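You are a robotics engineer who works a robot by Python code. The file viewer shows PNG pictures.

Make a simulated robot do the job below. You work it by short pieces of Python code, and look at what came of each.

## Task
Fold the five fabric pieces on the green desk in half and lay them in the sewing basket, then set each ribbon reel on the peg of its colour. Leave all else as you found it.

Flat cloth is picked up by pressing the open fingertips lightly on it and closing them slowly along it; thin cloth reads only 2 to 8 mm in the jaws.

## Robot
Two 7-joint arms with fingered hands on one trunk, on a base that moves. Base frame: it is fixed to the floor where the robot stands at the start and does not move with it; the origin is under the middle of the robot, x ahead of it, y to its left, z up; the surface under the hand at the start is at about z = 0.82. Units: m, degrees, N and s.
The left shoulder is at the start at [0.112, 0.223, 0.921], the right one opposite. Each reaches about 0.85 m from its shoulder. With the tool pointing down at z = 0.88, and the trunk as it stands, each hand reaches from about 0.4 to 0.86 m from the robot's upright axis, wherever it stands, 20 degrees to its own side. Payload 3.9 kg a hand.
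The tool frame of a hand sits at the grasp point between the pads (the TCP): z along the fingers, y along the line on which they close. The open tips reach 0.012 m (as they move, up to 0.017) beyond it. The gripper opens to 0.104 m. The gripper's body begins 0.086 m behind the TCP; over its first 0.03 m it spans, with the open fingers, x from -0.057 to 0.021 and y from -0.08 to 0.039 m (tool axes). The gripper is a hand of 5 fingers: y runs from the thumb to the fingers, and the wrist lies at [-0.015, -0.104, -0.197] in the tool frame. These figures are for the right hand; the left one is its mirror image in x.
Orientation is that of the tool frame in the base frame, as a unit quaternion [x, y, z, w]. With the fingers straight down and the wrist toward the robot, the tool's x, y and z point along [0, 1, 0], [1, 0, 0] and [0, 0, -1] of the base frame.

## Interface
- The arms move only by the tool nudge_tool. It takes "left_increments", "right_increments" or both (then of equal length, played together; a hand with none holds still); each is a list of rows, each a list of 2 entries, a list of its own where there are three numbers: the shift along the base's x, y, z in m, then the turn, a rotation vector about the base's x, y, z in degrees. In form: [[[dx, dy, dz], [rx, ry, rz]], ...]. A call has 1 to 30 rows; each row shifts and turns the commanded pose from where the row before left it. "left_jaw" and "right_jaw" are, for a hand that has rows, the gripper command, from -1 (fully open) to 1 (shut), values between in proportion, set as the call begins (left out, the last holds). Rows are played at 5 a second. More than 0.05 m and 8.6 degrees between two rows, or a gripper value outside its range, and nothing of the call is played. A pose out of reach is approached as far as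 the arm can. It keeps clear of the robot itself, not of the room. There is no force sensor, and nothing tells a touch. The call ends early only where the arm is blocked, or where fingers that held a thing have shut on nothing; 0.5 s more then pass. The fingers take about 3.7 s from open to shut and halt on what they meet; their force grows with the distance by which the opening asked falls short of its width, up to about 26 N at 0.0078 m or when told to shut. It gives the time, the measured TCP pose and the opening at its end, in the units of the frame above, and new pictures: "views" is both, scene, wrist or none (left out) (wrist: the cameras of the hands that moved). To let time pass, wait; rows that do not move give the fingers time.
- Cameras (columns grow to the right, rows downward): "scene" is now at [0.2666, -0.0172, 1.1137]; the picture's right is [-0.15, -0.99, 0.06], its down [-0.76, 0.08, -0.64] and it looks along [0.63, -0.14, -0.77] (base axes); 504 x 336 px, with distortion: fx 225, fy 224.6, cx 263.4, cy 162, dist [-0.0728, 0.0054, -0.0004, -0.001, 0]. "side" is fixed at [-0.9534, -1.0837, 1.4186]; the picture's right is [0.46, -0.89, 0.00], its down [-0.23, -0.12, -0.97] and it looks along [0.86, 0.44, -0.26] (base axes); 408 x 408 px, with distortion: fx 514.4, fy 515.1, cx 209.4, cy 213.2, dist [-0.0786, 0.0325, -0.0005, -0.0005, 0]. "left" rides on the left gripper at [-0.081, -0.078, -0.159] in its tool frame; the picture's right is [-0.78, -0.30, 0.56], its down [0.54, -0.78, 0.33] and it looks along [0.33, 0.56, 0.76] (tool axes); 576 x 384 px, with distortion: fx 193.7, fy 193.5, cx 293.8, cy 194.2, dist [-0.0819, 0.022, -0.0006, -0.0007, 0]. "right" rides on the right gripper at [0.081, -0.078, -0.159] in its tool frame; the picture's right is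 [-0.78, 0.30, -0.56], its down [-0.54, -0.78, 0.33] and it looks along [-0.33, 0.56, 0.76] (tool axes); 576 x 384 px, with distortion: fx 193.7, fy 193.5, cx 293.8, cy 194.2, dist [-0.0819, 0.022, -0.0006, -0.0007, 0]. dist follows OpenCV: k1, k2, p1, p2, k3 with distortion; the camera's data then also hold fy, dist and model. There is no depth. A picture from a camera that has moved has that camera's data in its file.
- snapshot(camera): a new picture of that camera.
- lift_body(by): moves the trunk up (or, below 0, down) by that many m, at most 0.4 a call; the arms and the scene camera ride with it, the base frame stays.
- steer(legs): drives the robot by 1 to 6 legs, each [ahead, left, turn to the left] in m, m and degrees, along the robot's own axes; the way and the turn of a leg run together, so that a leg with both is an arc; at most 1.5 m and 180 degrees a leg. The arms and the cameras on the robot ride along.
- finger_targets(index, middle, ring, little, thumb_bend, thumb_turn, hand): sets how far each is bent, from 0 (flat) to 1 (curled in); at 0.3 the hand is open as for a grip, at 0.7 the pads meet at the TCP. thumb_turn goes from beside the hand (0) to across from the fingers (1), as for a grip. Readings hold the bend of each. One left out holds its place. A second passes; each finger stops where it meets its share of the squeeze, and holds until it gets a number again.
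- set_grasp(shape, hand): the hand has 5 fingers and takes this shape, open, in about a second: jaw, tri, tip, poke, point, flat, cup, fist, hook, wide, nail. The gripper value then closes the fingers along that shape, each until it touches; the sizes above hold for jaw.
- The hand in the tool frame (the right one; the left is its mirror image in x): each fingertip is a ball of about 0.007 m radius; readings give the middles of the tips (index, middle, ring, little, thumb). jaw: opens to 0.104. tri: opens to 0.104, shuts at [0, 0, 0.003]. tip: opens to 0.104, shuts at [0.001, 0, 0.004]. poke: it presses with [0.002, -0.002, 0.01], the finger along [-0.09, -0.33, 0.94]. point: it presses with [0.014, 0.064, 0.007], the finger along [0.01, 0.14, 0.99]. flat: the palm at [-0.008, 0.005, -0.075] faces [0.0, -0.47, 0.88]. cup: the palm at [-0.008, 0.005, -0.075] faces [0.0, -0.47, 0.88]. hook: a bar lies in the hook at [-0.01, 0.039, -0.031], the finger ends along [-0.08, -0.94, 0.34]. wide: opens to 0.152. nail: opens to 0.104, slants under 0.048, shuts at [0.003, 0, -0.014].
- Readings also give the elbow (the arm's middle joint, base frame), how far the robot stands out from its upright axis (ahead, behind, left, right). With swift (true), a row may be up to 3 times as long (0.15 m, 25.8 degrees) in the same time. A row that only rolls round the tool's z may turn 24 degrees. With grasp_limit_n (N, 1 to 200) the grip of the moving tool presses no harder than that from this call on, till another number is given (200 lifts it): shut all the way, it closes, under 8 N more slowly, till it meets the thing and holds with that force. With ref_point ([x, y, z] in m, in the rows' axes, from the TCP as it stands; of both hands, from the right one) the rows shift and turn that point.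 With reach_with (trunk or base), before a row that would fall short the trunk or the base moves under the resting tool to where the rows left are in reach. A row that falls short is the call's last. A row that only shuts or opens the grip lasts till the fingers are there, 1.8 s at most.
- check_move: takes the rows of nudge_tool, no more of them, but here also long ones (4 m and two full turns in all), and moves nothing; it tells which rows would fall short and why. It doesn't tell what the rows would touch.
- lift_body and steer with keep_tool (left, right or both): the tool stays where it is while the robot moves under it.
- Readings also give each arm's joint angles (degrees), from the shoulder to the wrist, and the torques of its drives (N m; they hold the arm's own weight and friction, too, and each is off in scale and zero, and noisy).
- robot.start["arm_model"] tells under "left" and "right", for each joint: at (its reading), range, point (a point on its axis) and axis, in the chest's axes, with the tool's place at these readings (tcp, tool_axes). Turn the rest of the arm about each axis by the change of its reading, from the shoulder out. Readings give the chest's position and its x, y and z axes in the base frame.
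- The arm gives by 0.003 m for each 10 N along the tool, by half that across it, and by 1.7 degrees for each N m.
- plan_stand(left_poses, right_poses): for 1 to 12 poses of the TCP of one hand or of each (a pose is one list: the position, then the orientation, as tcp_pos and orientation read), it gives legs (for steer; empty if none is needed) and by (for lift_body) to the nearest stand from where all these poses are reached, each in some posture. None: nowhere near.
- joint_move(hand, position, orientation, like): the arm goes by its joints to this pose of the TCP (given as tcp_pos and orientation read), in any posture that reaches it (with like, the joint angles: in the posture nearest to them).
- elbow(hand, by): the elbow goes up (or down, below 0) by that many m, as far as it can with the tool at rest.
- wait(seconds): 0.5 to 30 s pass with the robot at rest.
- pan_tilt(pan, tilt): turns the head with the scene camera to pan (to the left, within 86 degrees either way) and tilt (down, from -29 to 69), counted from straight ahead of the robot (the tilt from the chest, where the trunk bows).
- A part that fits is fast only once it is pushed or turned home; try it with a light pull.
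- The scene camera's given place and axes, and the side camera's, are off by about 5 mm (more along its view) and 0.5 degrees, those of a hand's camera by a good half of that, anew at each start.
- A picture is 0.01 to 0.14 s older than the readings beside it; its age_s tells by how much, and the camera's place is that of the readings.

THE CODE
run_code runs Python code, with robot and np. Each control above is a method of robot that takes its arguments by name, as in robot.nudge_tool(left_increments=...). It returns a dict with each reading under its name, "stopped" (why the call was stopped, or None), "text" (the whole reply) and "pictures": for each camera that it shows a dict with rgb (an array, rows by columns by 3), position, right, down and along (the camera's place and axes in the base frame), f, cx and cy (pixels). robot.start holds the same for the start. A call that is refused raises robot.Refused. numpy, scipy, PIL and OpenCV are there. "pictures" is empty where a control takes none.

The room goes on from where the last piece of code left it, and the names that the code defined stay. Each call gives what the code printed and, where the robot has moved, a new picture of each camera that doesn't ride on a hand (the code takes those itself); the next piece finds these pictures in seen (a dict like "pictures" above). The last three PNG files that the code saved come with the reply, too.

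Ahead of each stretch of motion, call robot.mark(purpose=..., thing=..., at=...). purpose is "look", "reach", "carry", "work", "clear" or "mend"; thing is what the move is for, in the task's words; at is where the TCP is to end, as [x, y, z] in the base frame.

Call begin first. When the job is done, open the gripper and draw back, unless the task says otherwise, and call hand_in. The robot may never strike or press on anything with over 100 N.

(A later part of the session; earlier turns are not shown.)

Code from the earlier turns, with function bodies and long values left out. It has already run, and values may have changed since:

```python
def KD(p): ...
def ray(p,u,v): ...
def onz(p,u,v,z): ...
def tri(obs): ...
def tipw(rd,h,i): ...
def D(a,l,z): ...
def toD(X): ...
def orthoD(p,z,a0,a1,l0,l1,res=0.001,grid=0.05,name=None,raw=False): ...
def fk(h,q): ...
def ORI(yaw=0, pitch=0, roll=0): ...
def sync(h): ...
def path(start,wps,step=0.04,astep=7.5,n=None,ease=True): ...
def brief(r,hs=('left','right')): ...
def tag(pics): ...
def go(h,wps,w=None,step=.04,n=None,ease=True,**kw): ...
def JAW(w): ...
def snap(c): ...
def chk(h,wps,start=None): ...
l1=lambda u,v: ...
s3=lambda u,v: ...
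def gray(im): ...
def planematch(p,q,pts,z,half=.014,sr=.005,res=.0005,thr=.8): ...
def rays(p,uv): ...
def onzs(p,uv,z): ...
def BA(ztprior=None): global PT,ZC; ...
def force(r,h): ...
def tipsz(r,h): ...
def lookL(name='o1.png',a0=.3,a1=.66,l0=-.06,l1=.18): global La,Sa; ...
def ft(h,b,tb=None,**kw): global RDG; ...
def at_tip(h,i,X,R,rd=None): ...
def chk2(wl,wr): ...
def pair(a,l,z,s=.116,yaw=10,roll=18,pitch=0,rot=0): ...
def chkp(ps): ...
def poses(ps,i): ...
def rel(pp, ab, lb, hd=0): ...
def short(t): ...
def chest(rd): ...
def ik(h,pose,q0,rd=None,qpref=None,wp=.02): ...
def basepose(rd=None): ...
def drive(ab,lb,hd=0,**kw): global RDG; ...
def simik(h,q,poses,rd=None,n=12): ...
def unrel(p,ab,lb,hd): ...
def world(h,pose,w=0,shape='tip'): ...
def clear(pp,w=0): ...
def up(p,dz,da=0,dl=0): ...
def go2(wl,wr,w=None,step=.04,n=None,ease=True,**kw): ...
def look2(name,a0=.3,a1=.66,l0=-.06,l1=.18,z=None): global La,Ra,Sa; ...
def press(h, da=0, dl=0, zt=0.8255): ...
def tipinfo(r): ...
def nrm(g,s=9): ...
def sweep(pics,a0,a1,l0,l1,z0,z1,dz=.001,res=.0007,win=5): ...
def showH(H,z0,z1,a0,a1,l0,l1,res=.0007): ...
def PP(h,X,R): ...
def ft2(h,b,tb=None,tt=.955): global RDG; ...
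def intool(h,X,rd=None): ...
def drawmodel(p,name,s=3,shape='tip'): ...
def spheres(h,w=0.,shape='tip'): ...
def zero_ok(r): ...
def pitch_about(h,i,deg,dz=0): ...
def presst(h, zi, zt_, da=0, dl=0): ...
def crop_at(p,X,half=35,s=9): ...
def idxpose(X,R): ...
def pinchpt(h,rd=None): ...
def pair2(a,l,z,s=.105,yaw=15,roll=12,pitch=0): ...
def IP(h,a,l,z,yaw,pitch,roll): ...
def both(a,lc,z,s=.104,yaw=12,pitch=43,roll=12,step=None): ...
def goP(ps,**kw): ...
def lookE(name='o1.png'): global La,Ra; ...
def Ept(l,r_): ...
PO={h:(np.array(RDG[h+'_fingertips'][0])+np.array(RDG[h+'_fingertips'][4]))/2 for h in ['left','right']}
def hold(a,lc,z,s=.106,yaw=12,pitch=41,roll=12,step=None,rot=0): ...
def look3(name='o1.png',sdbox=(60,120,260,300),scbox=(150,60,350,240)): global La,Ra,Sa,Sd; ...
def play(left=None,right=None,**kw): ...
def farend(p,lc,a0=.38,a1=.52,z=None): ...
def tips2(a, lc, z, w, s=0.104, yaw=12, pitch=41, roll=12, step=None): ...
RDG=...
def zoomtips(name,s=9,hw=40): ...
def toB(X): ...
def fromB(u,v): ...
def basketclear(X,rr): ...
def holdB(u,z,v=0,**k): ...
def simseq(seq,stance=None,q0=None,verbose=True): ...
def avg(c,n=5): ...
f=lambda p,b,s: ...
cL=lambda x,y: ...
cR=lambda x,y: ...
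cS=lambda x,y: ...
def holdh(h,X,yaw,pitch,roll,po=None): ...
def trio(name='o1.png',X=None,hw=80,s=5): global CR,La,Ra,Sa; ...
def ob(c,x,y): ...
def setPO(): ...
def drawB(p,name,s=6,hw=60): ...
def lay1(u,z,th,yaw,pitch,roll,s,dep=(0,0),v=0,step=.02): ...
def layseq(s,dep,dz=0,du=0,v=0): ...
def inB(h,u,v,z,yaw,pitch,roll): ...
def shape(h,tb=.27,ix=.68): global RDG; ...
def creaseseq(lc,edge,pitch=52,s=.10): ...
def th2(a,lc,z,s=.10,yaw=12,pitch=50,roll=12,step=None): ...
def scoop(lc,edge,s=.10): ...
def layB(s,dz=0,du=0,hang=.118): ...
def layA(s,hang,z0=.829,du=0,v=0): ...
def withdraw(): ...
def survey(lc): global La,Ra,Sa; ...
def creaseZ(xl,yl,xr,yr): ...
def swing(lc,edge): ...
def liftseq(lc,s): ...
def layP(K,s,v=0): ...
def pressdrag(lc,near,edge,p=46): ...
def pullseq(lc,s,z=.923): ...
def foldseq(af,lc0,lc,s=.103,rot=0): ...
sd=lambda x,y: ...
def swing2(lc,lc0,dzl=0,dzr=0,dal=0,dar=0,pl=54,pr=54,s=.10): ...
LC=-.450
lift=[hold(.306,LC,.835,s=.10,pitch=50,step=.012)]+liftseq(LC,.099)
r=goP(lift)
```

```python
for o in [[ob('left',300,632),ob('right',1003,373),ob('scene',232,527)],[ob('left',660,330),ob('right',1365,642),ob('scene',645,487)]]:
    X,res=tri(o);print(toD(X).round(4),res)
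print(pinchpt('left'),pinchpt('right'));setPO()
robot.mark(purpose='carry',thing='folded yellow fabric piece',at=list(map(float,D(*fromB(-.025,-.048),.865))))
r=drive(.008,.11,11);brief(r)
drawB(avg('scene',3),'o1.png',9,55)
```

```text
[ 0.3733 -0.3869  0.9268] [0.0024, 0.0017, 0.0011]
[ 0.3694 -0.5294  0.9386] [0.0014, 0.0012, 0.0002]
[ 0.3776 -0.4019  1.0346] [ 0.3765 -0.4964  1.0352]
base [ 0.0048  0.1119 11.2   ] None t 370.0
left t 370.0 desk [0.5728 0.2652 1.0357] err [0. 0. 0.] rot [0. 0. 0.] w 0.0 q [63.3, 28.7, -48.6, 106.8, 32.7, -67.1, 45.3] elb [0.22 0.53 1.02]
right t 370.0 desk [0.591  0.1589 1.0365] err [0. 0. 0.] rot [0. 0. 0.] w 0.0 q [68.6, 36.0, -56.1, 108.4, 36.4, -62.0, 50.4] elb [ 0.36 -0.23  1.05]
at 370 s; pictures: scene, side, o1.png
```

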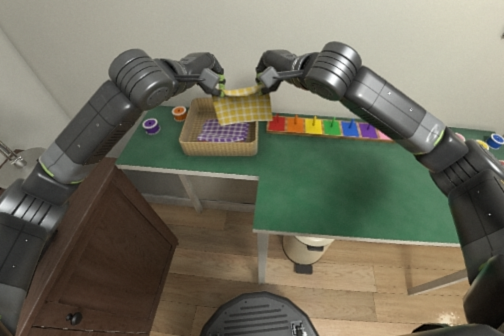

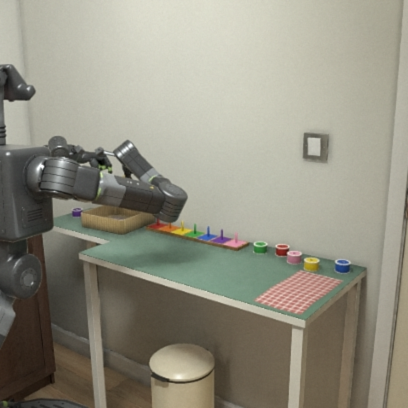

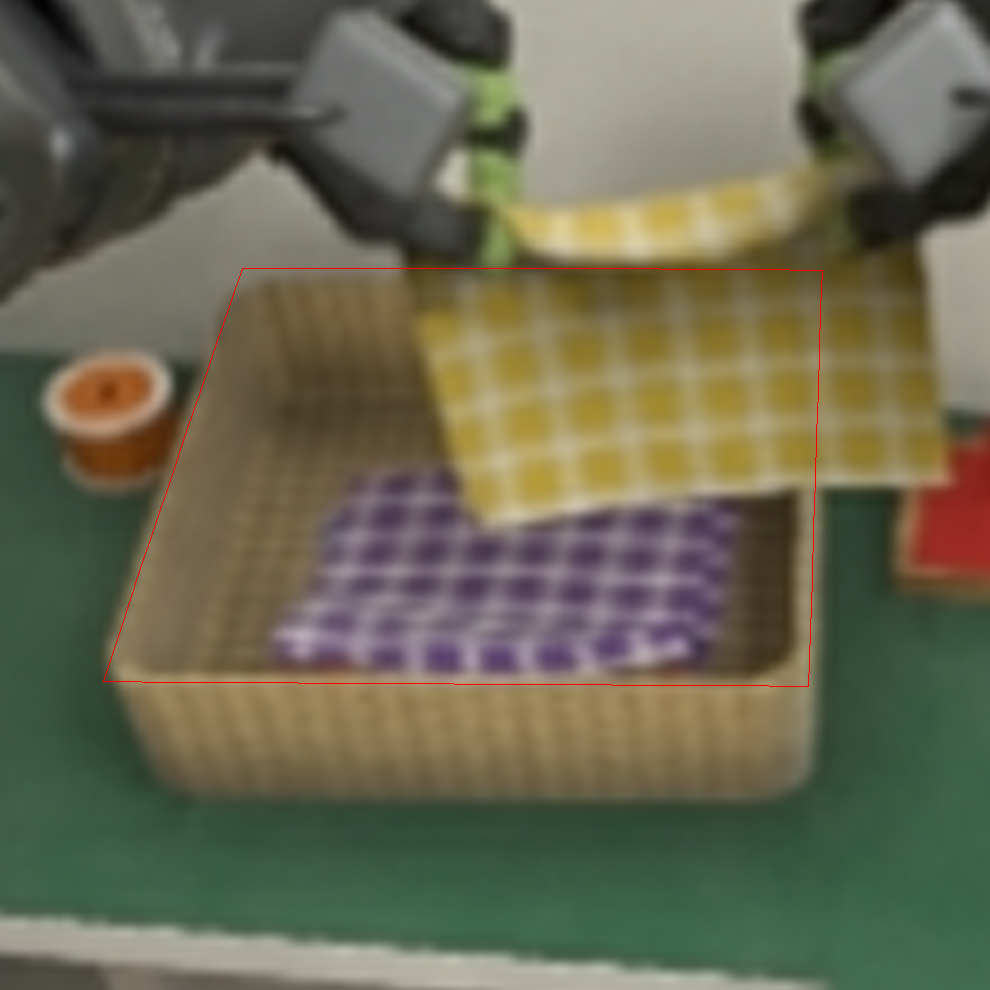

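```python
def layK(K,s): return [(inB('left',u,v+s/2,z+dl,y,p,r_)+(st,),inB('right',u,v-s/2,z,y,p,r_)+(st,)) for u,z,dl,v,y,p,r_,st in K]
KY=[(.04,1.01,.005,.002,17,29,9,.04),(.066,.955,.008,.002,18,32,9,.025),(.066,.927,.008,.002,19,31,8.5,.015),(.043,.903,.006,.001,21,23,7.5,.014),(.01,.881,.003,0,24,12,6,.014),(-.024,.866,0,0,27,3,5,.012)]
seq=layK(KY,.0945);simseq(seq)
```

```text
l q[70, 26, -49, 70, 58, -42, 10] e0.000 el[0.24, 0.52, 1.05] lamp0.22 r q[73, 15, -60, 74, 26, -50, 48] e0.000 el[0.39, -0.11, 1.05] | hands 0.055 (23, 23) basket L 0.136(0) R 0.133(0) low 1.006 wall 0.032
 l q[67, 23, -50, 60, 65, -32, -3] e0.000 el[0.25, 0.5, 1.03] lamp0.24 r q[69, 13, -61, 65, 21, -37, 48] e0.000 el[0.38, -0.1, 1.03] | hands 0.065 (23, 23) basket L 0.083(0) R 0.075(0) low 0.950 wall 0.008
 l q[66, 22, -50, 57, 68, -30, -8] e0.000 el[0.25, 0.49, 1.02] lamp0.24 r q[67, 13, -62, 62, 21, -34, 48] e0.000 el[0.38, -0.1, 1.02] | hands 0.067 (23, 23) basket L 0.059(5) R 0.052(5) low 0.922 wall 0.006
 l q[66, 23, -53, 59, 66, -38, -5] e0.000 el[0.24, 0.5, 1.02] lamp0.24 r q[69, 13, -65, 64, 31, -40, 42] e0.000 el[0.38, -0.1, 1.03] | hands 0.060 (23, 23) basket L 0.052(12) R 0.046(12) low 0.901 wall 0.023
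 l q[67, 23, -56, 61, 66, -48, -2] e0.000 el[0.24, 0.5, 1.03] lamp0.23 r q[70, 13, -67, 64, 42, -49, 36] e0.000 el[0.38, -0.1, 1.04] | hands 0.045 (23, 23) basket L 0.032(14) R 0.029(14) low 0.882 wall 0.047
 l q[68, 24, -59, 63, 66, -57, -1] e0.000 el[0.24, 0.5, 1.03] lamp0.23 r q[71, 12, -69, 65, 49, -57, 31] e0.000 el[0.38, -0.1, 1.04] | hands 0.029 (23, 23) basket L 0.019(14) R 0.019(14) low 0.870 wall 0.070
at 370 s; pictures: none, as the robot has not moved
```

```python
KY=[(.038,1.01,.005,.002,17,29,9,.04),(.061,.955,.008,.002,18,32,9,.025),(.061,.927,.008,.002,19,31,8.5,.015),(.039,.903,.006,.001,21,23,7.5,.014),(.007,.881,.003,0,24,12,6,.014),(-.028,.866,0,0,27.5,3,5,.012)]
r=goP(layK(KY,.0945));zero_ok(r)
trio('o1.png',(*fromB(-.01,0),.85),hw=100,s=4)
```

```text
left t 374.6 desk [0.6237 0.3434 0.8669] err [-0.0002 -0.0003 -0.0003] rot [0.1 0.  0.2] w 0.0 q [67.2, 24.7, -57.8, 65.5, 65.3, -57.6, -0.7] elb [0.24 0.51 1.03]
right t 374.6 desk [0.6325 0.2405 0.8669] err [-0.0003  0.0002 -0.0002] rot [ 0.  -0.2 -0.1] w 0.0 q [70.9, 13.1, -68.4, 67.2, 47.8, -57.9, 32.3] elb [ 0.38 -0.1   1.04]
at 375 s; pictures: scene, side, o1.png, o1s.png
```

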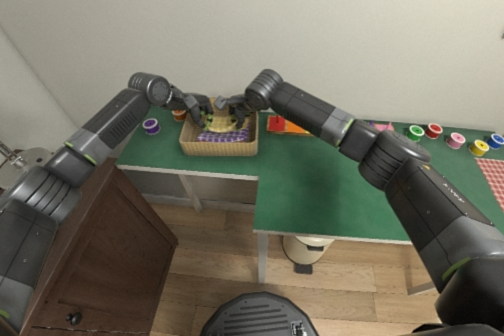

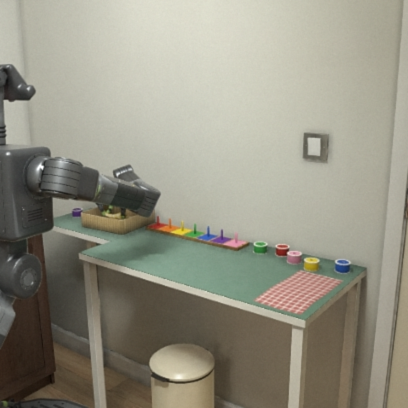

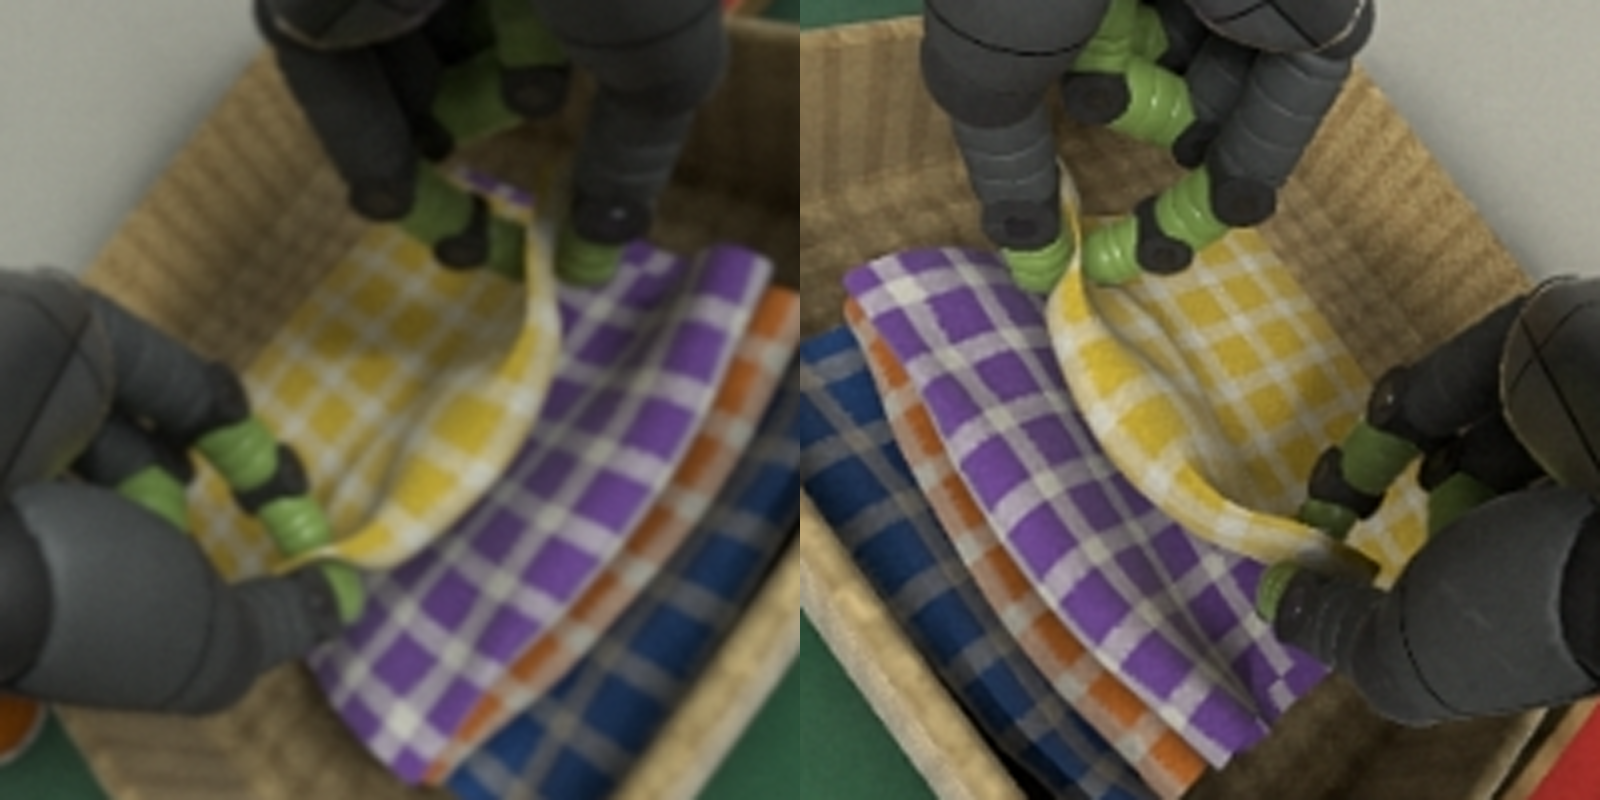

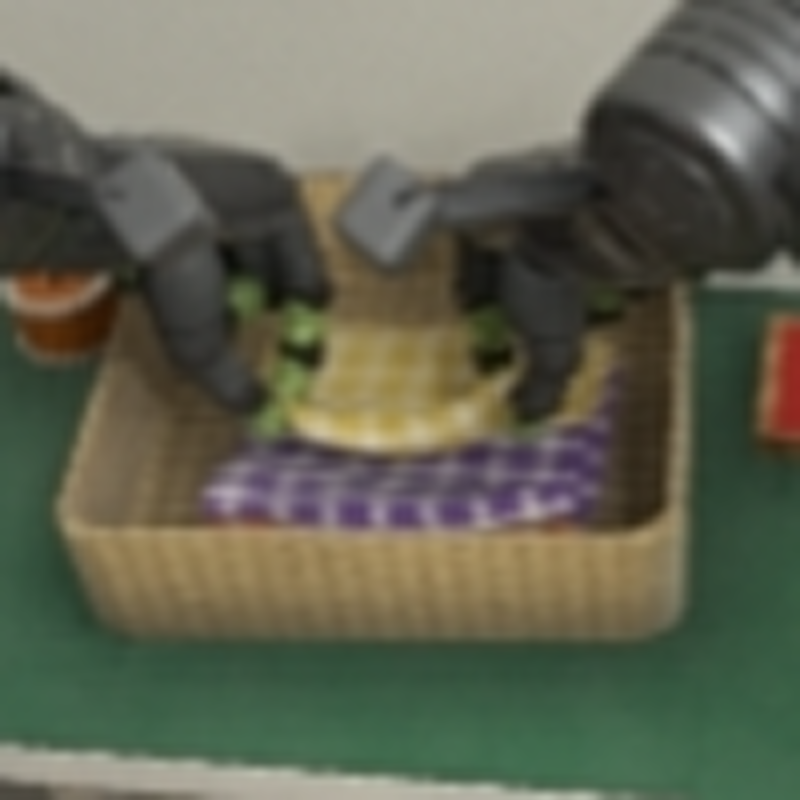

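```python
robot.mark(purpose='clear',thing='yellow fabric piece',at=[float(x) for x in (*fromB(-.08,0),.93)])
r=ft2('left',.68,.27); r=ft2('right',.68,.27)
withdraw()
trio('o1.png',(*fromB(-.01,0),.83),hw=66,s=6)
print(basepose())
```

```text
left t 379.8 desk [0.5942 0.3149 0.9771] err [-0.0002 -0.0007  0.0002] rot [ 0.  -0.2  0. ] w 0.0575 q [63.8, 34.6, -52.0, 93.7, 52.6, -53.5, 24.7] elb [0.2  0.55 1.03]
right t 379.8 desk [0.6051 0.1977 0.9776] err [-0.0002 -0.0009  0.0007] rot [ 0.1 -0.1 -0.3] w 0.0568 q [69.0, 28.2, -62.8, 98.5, 32.8, -62.3, 53.6] elb [ 0.37 -0.19  1.04]
[ 0.0048  0.112  11.2   ]
at 380 s; pictures: scene, side, o1.png, o1s.png
```

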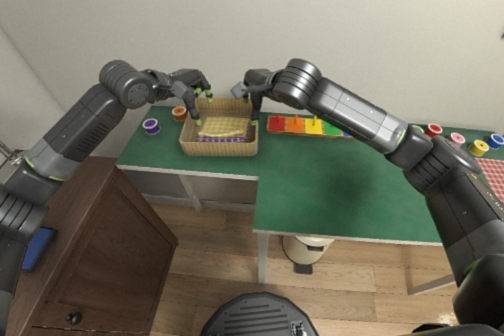

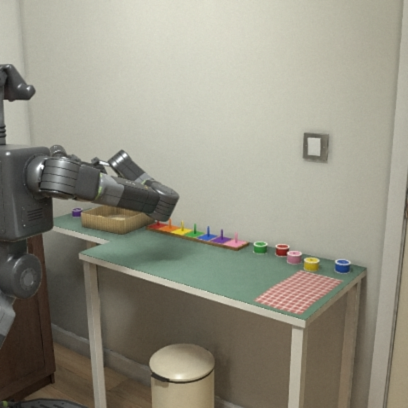

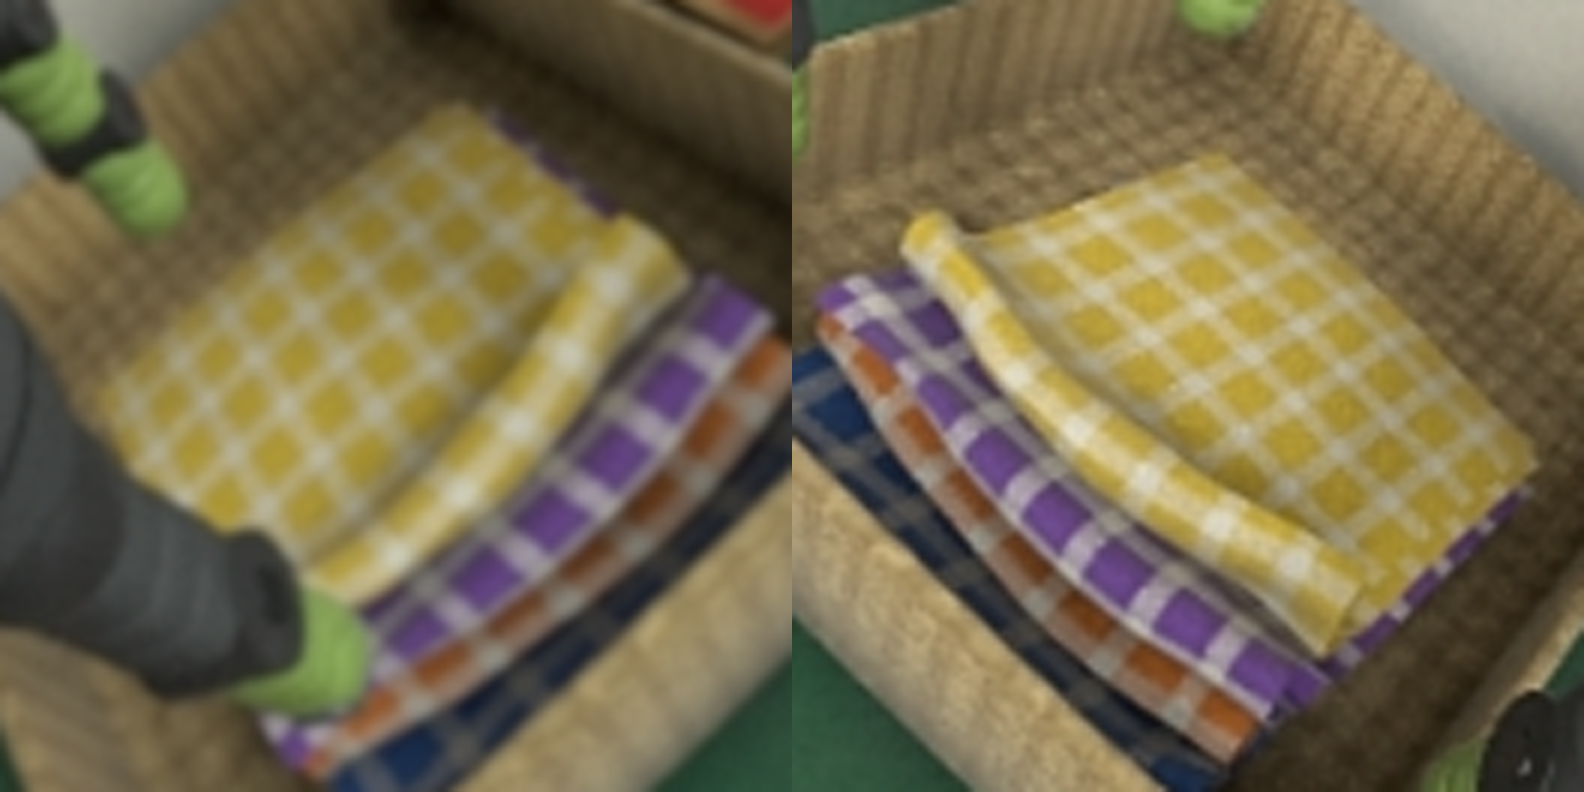

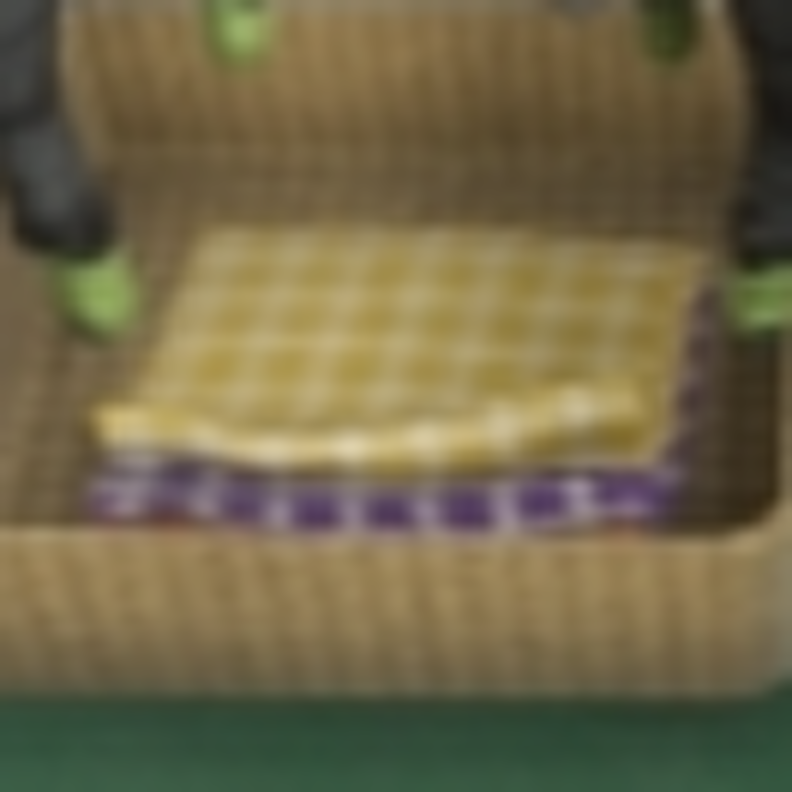

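```python
import inspect
def show(X,name):
    print(name, np.round(toB(X[:2]) if False else X,4))
for nm,(pl,pr) in {'ridge right A':((625,213),(1365,592)),'ridge right B':((690,277),(1322,652)),'far right':((462,100),(1537,462)),'far left':((92,405),(1212,153)),'purple right':((715,275),(1277,720))}.items():
    try:
        res=tri([ob('left',*pl),ob('right',*pr)])
        print(nm,res)
    except Exception as e:
        print(nm,'err',e)
print(KY)
```

```text
ridge right A (array([0.652 , 0.1178, 0.855 ]), [0.0015, 0.0015])
ridge right B (array([0.6394, 0.1171, 0.8392]), [0.0006, 0.0006])
far right (array([0.7405, 0.1013, 0.8271]), [0.0002, 0.0002])
far left (array([0.7694, 0.2551, 0.8148]), [0.0002, 0.0002])
purple right (array([0.625 , 0.1158, 0.8437]), [0.0062, 0.0062])
[(0.038, 1.01, 0.005, 0.002, 17, 29, 9, 0.04), (0.061, 0.955, 0.008, 0.002, 18, 32, 9, 0.025), (0.061, 0.927, 0.008, 0.002, 19, 31, 8.5, 0.015), (0.039, 0.903, 0.006, 0.001, 21, 23, 7.5, 0.014), (0.007, 0.881, 0.003, 0, 24, 12, 6, 0.014), (-0.028, 0.866, 0, 0, 27.5, 3, 5, 0.012)]
at 380 s; pictures: none, as the robot has not moved
```

```python
for X in ([0.652 , 0.1178, 0.855 ],[0.6394, 0.1171, 0.8392],[0.7405, 0.1013, 0.8271],[0.7694, 0.2551, 0.8148]):
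    print(np.round(toB(toD(np.array(X))),4), np.round(toD(np.array(X)),4))
Xc=toD(np.array([0.648,0.118,0.848]))
trio('o1.png',tuple(Xc),hw=28,s=14)
```

```text
[-0.0319 -0.0712] [0.6248 0.2205 0.855 ]
[-0.0444 -0.0728] [0.6125 0.2178 0.8392]
[ 0.0575 -0.0817] [0.7148 0.2184 0.8271]
[0.0759 0.0737] [0.7187 0.3748 0.8148]
at 380 s; pictures: o1.png, o1s.png
```

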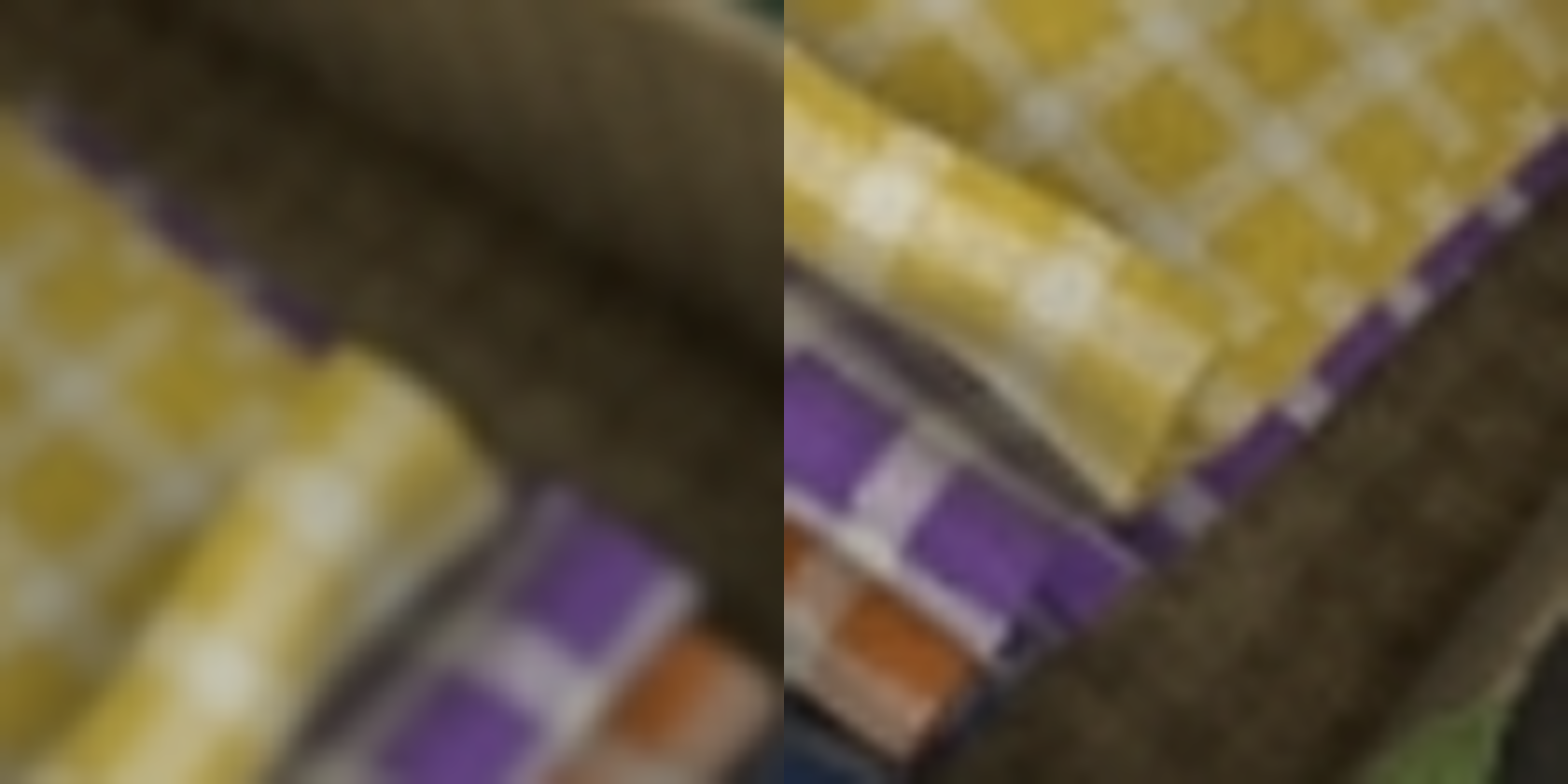

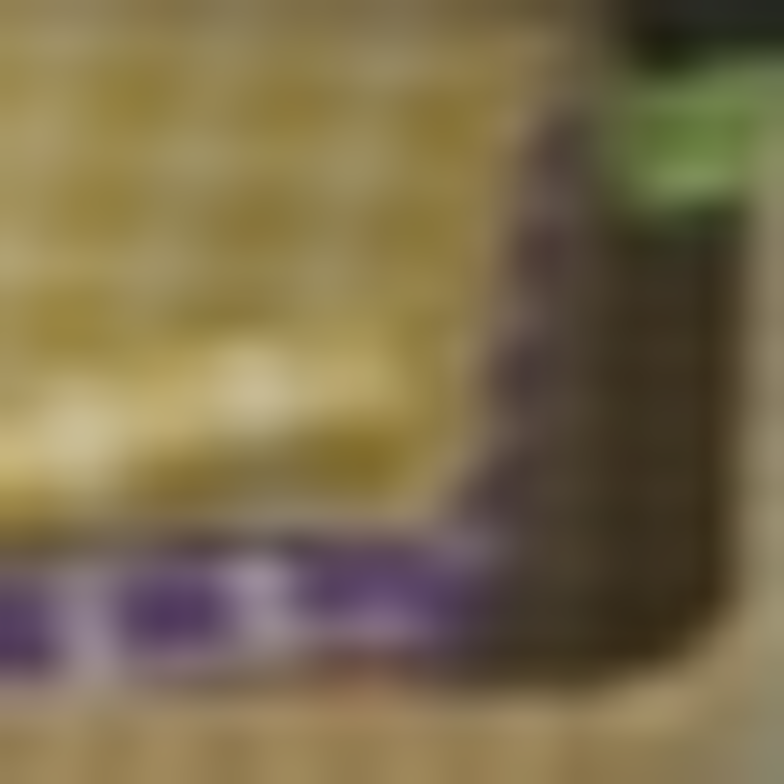

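```python
robot.mark(purpose='reach',thing='red fabric piece',at=[float(x) for x in D(.367,-.618,.83)])
r=drive(-.195,-.618,0)
print(basepose())
Sa=survey(-.618)
```

```text
base [-0.1884 -0.6188  0.2   ] None t 384.4
[-0.1884 -0.6188  0.2   ]
at 384 s; pictures: scene, side, s0.png, o1.png
```

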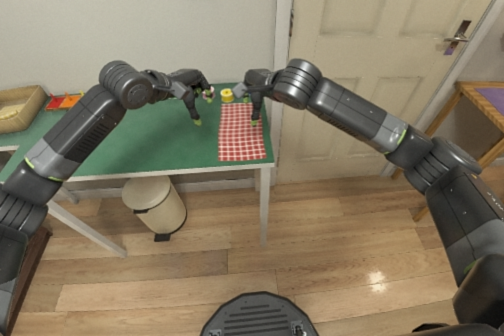

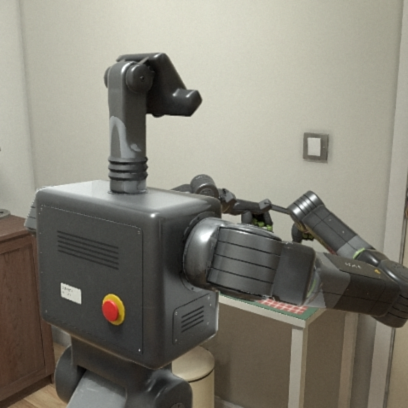

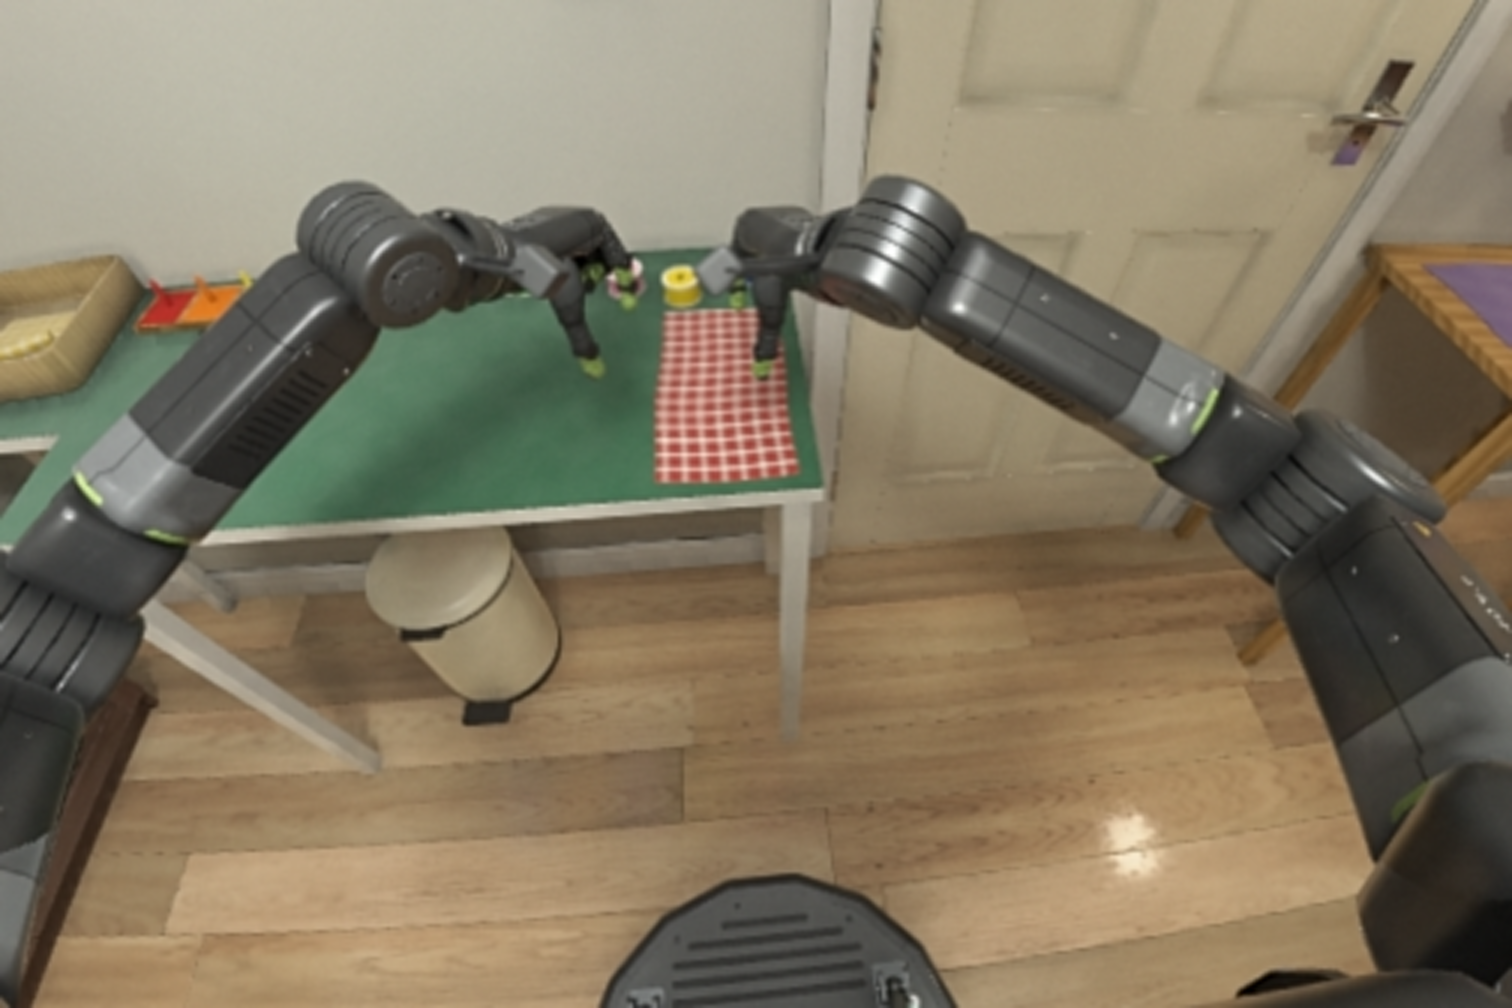

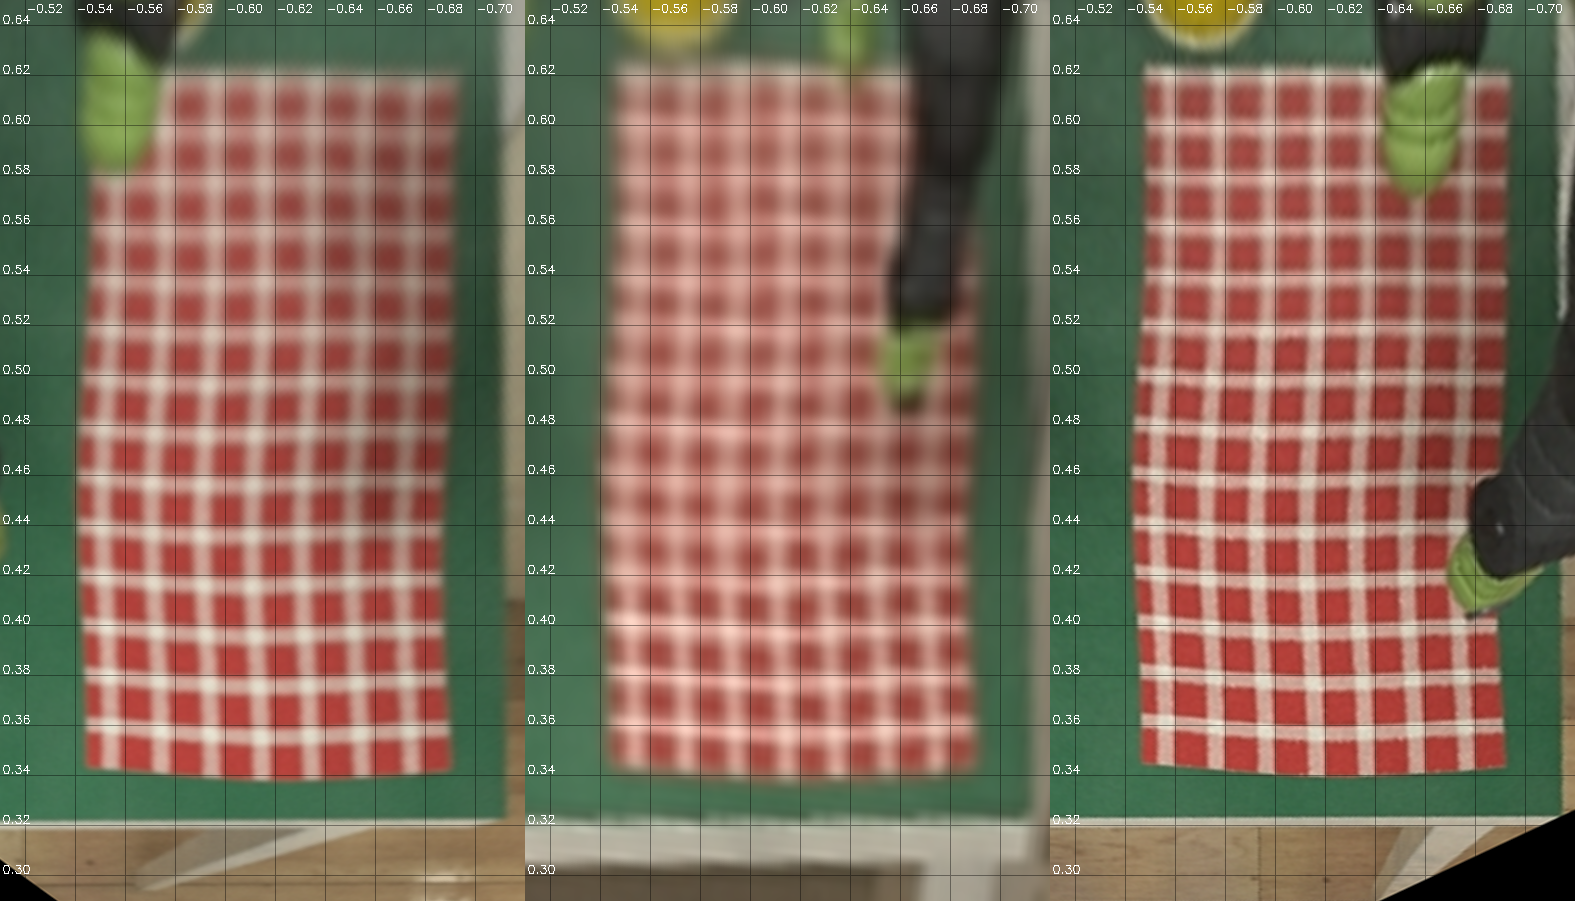

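```python
trio('o1.png',(.34,-.68,.70),hw=60,s=6)
for h in ('left','right'):
    print(h, np.round(toD(np.array(RDG[h]['tcp_pos'])),4) if 'tcp_pos' in RDG[h] else RDG[h].keys())
import dis
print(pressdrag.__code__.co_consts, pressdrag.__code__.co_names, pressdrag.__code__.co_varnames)
```

```text
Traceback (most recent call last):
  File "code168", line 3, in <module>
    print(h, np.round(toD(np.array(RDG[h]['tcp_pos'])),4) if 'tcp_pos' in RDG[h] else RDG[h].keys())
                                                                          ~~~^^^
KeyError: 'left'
at 384 s; pictures: o1.png, o1s.png
```

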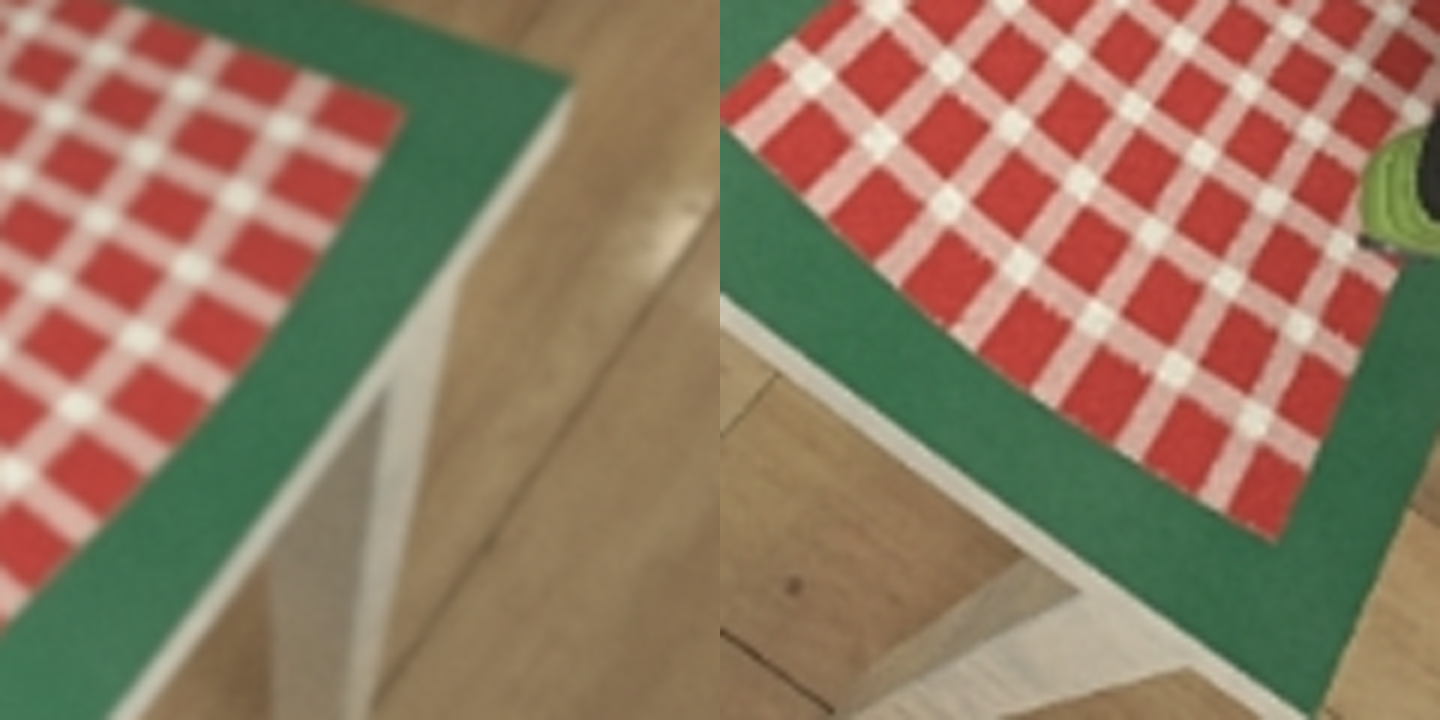

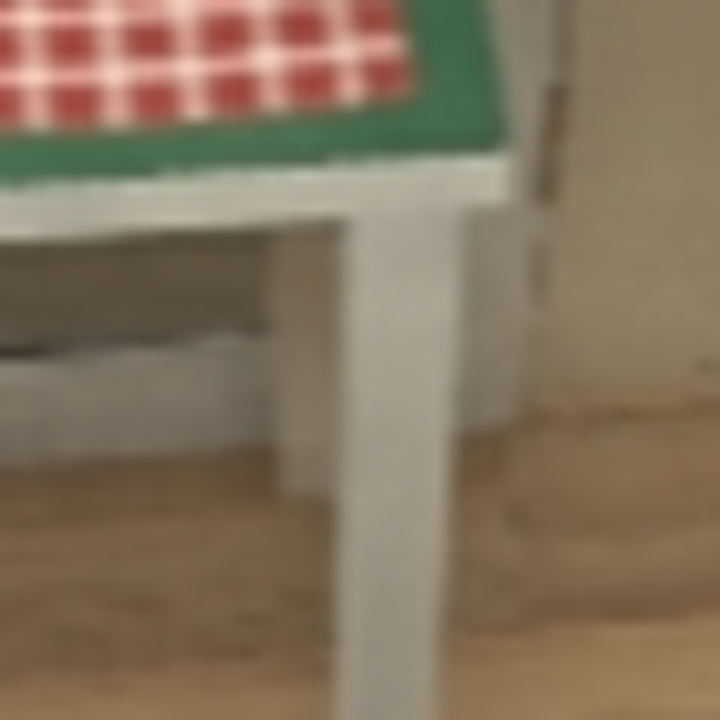

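```python
def azi(c,x,y):
    o=ob(c,x,y); 
    P=toD(onz(o[0],o[1],o[2],0.8)) if False else None
    return o
o=ob('left',390,385); print(type(o),len(o),[type(x) for x in o])
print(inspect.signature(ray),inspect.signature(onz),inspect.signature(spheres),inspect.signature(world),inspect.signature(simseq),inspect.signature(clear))
print(list(RDG.keys()))
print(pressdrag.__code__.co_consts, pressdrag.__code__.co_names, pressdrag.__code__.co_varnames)
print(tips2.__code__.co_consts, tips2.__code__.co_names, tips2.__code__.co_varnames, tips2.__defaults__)
```

```text
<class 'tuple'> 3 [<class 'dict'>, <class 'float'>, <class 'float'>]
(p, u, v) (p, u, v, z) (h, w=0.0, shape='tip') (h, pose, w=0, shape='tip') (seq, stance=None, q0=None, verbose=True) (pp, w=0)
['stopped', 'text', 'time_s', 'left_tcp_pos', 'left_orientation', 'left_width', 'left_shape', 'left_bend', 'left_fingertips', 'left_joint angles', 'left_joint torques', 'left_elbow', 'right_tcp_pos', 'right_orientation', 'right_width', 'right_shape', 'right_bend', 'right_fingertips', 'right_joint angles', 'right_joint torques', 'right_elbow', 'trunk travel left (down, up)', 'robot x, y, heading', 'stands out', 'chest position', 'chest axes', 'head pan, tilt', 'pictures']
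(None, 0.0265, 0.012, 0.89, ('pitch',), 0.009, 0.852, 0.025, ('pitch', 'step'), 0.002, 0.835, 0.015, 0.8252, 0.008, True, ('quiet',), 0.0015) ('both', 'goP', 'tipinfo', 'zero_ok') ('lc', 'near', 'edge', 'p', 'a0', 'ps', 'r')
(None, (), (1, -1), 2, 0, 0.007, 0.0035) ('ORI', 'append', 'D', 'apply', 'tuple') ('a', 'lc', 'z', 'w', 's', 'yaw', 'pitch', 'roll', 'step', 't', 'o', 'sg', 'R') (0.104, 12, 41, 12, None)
at 384 s; pictures: none, as the robot has not moved
```

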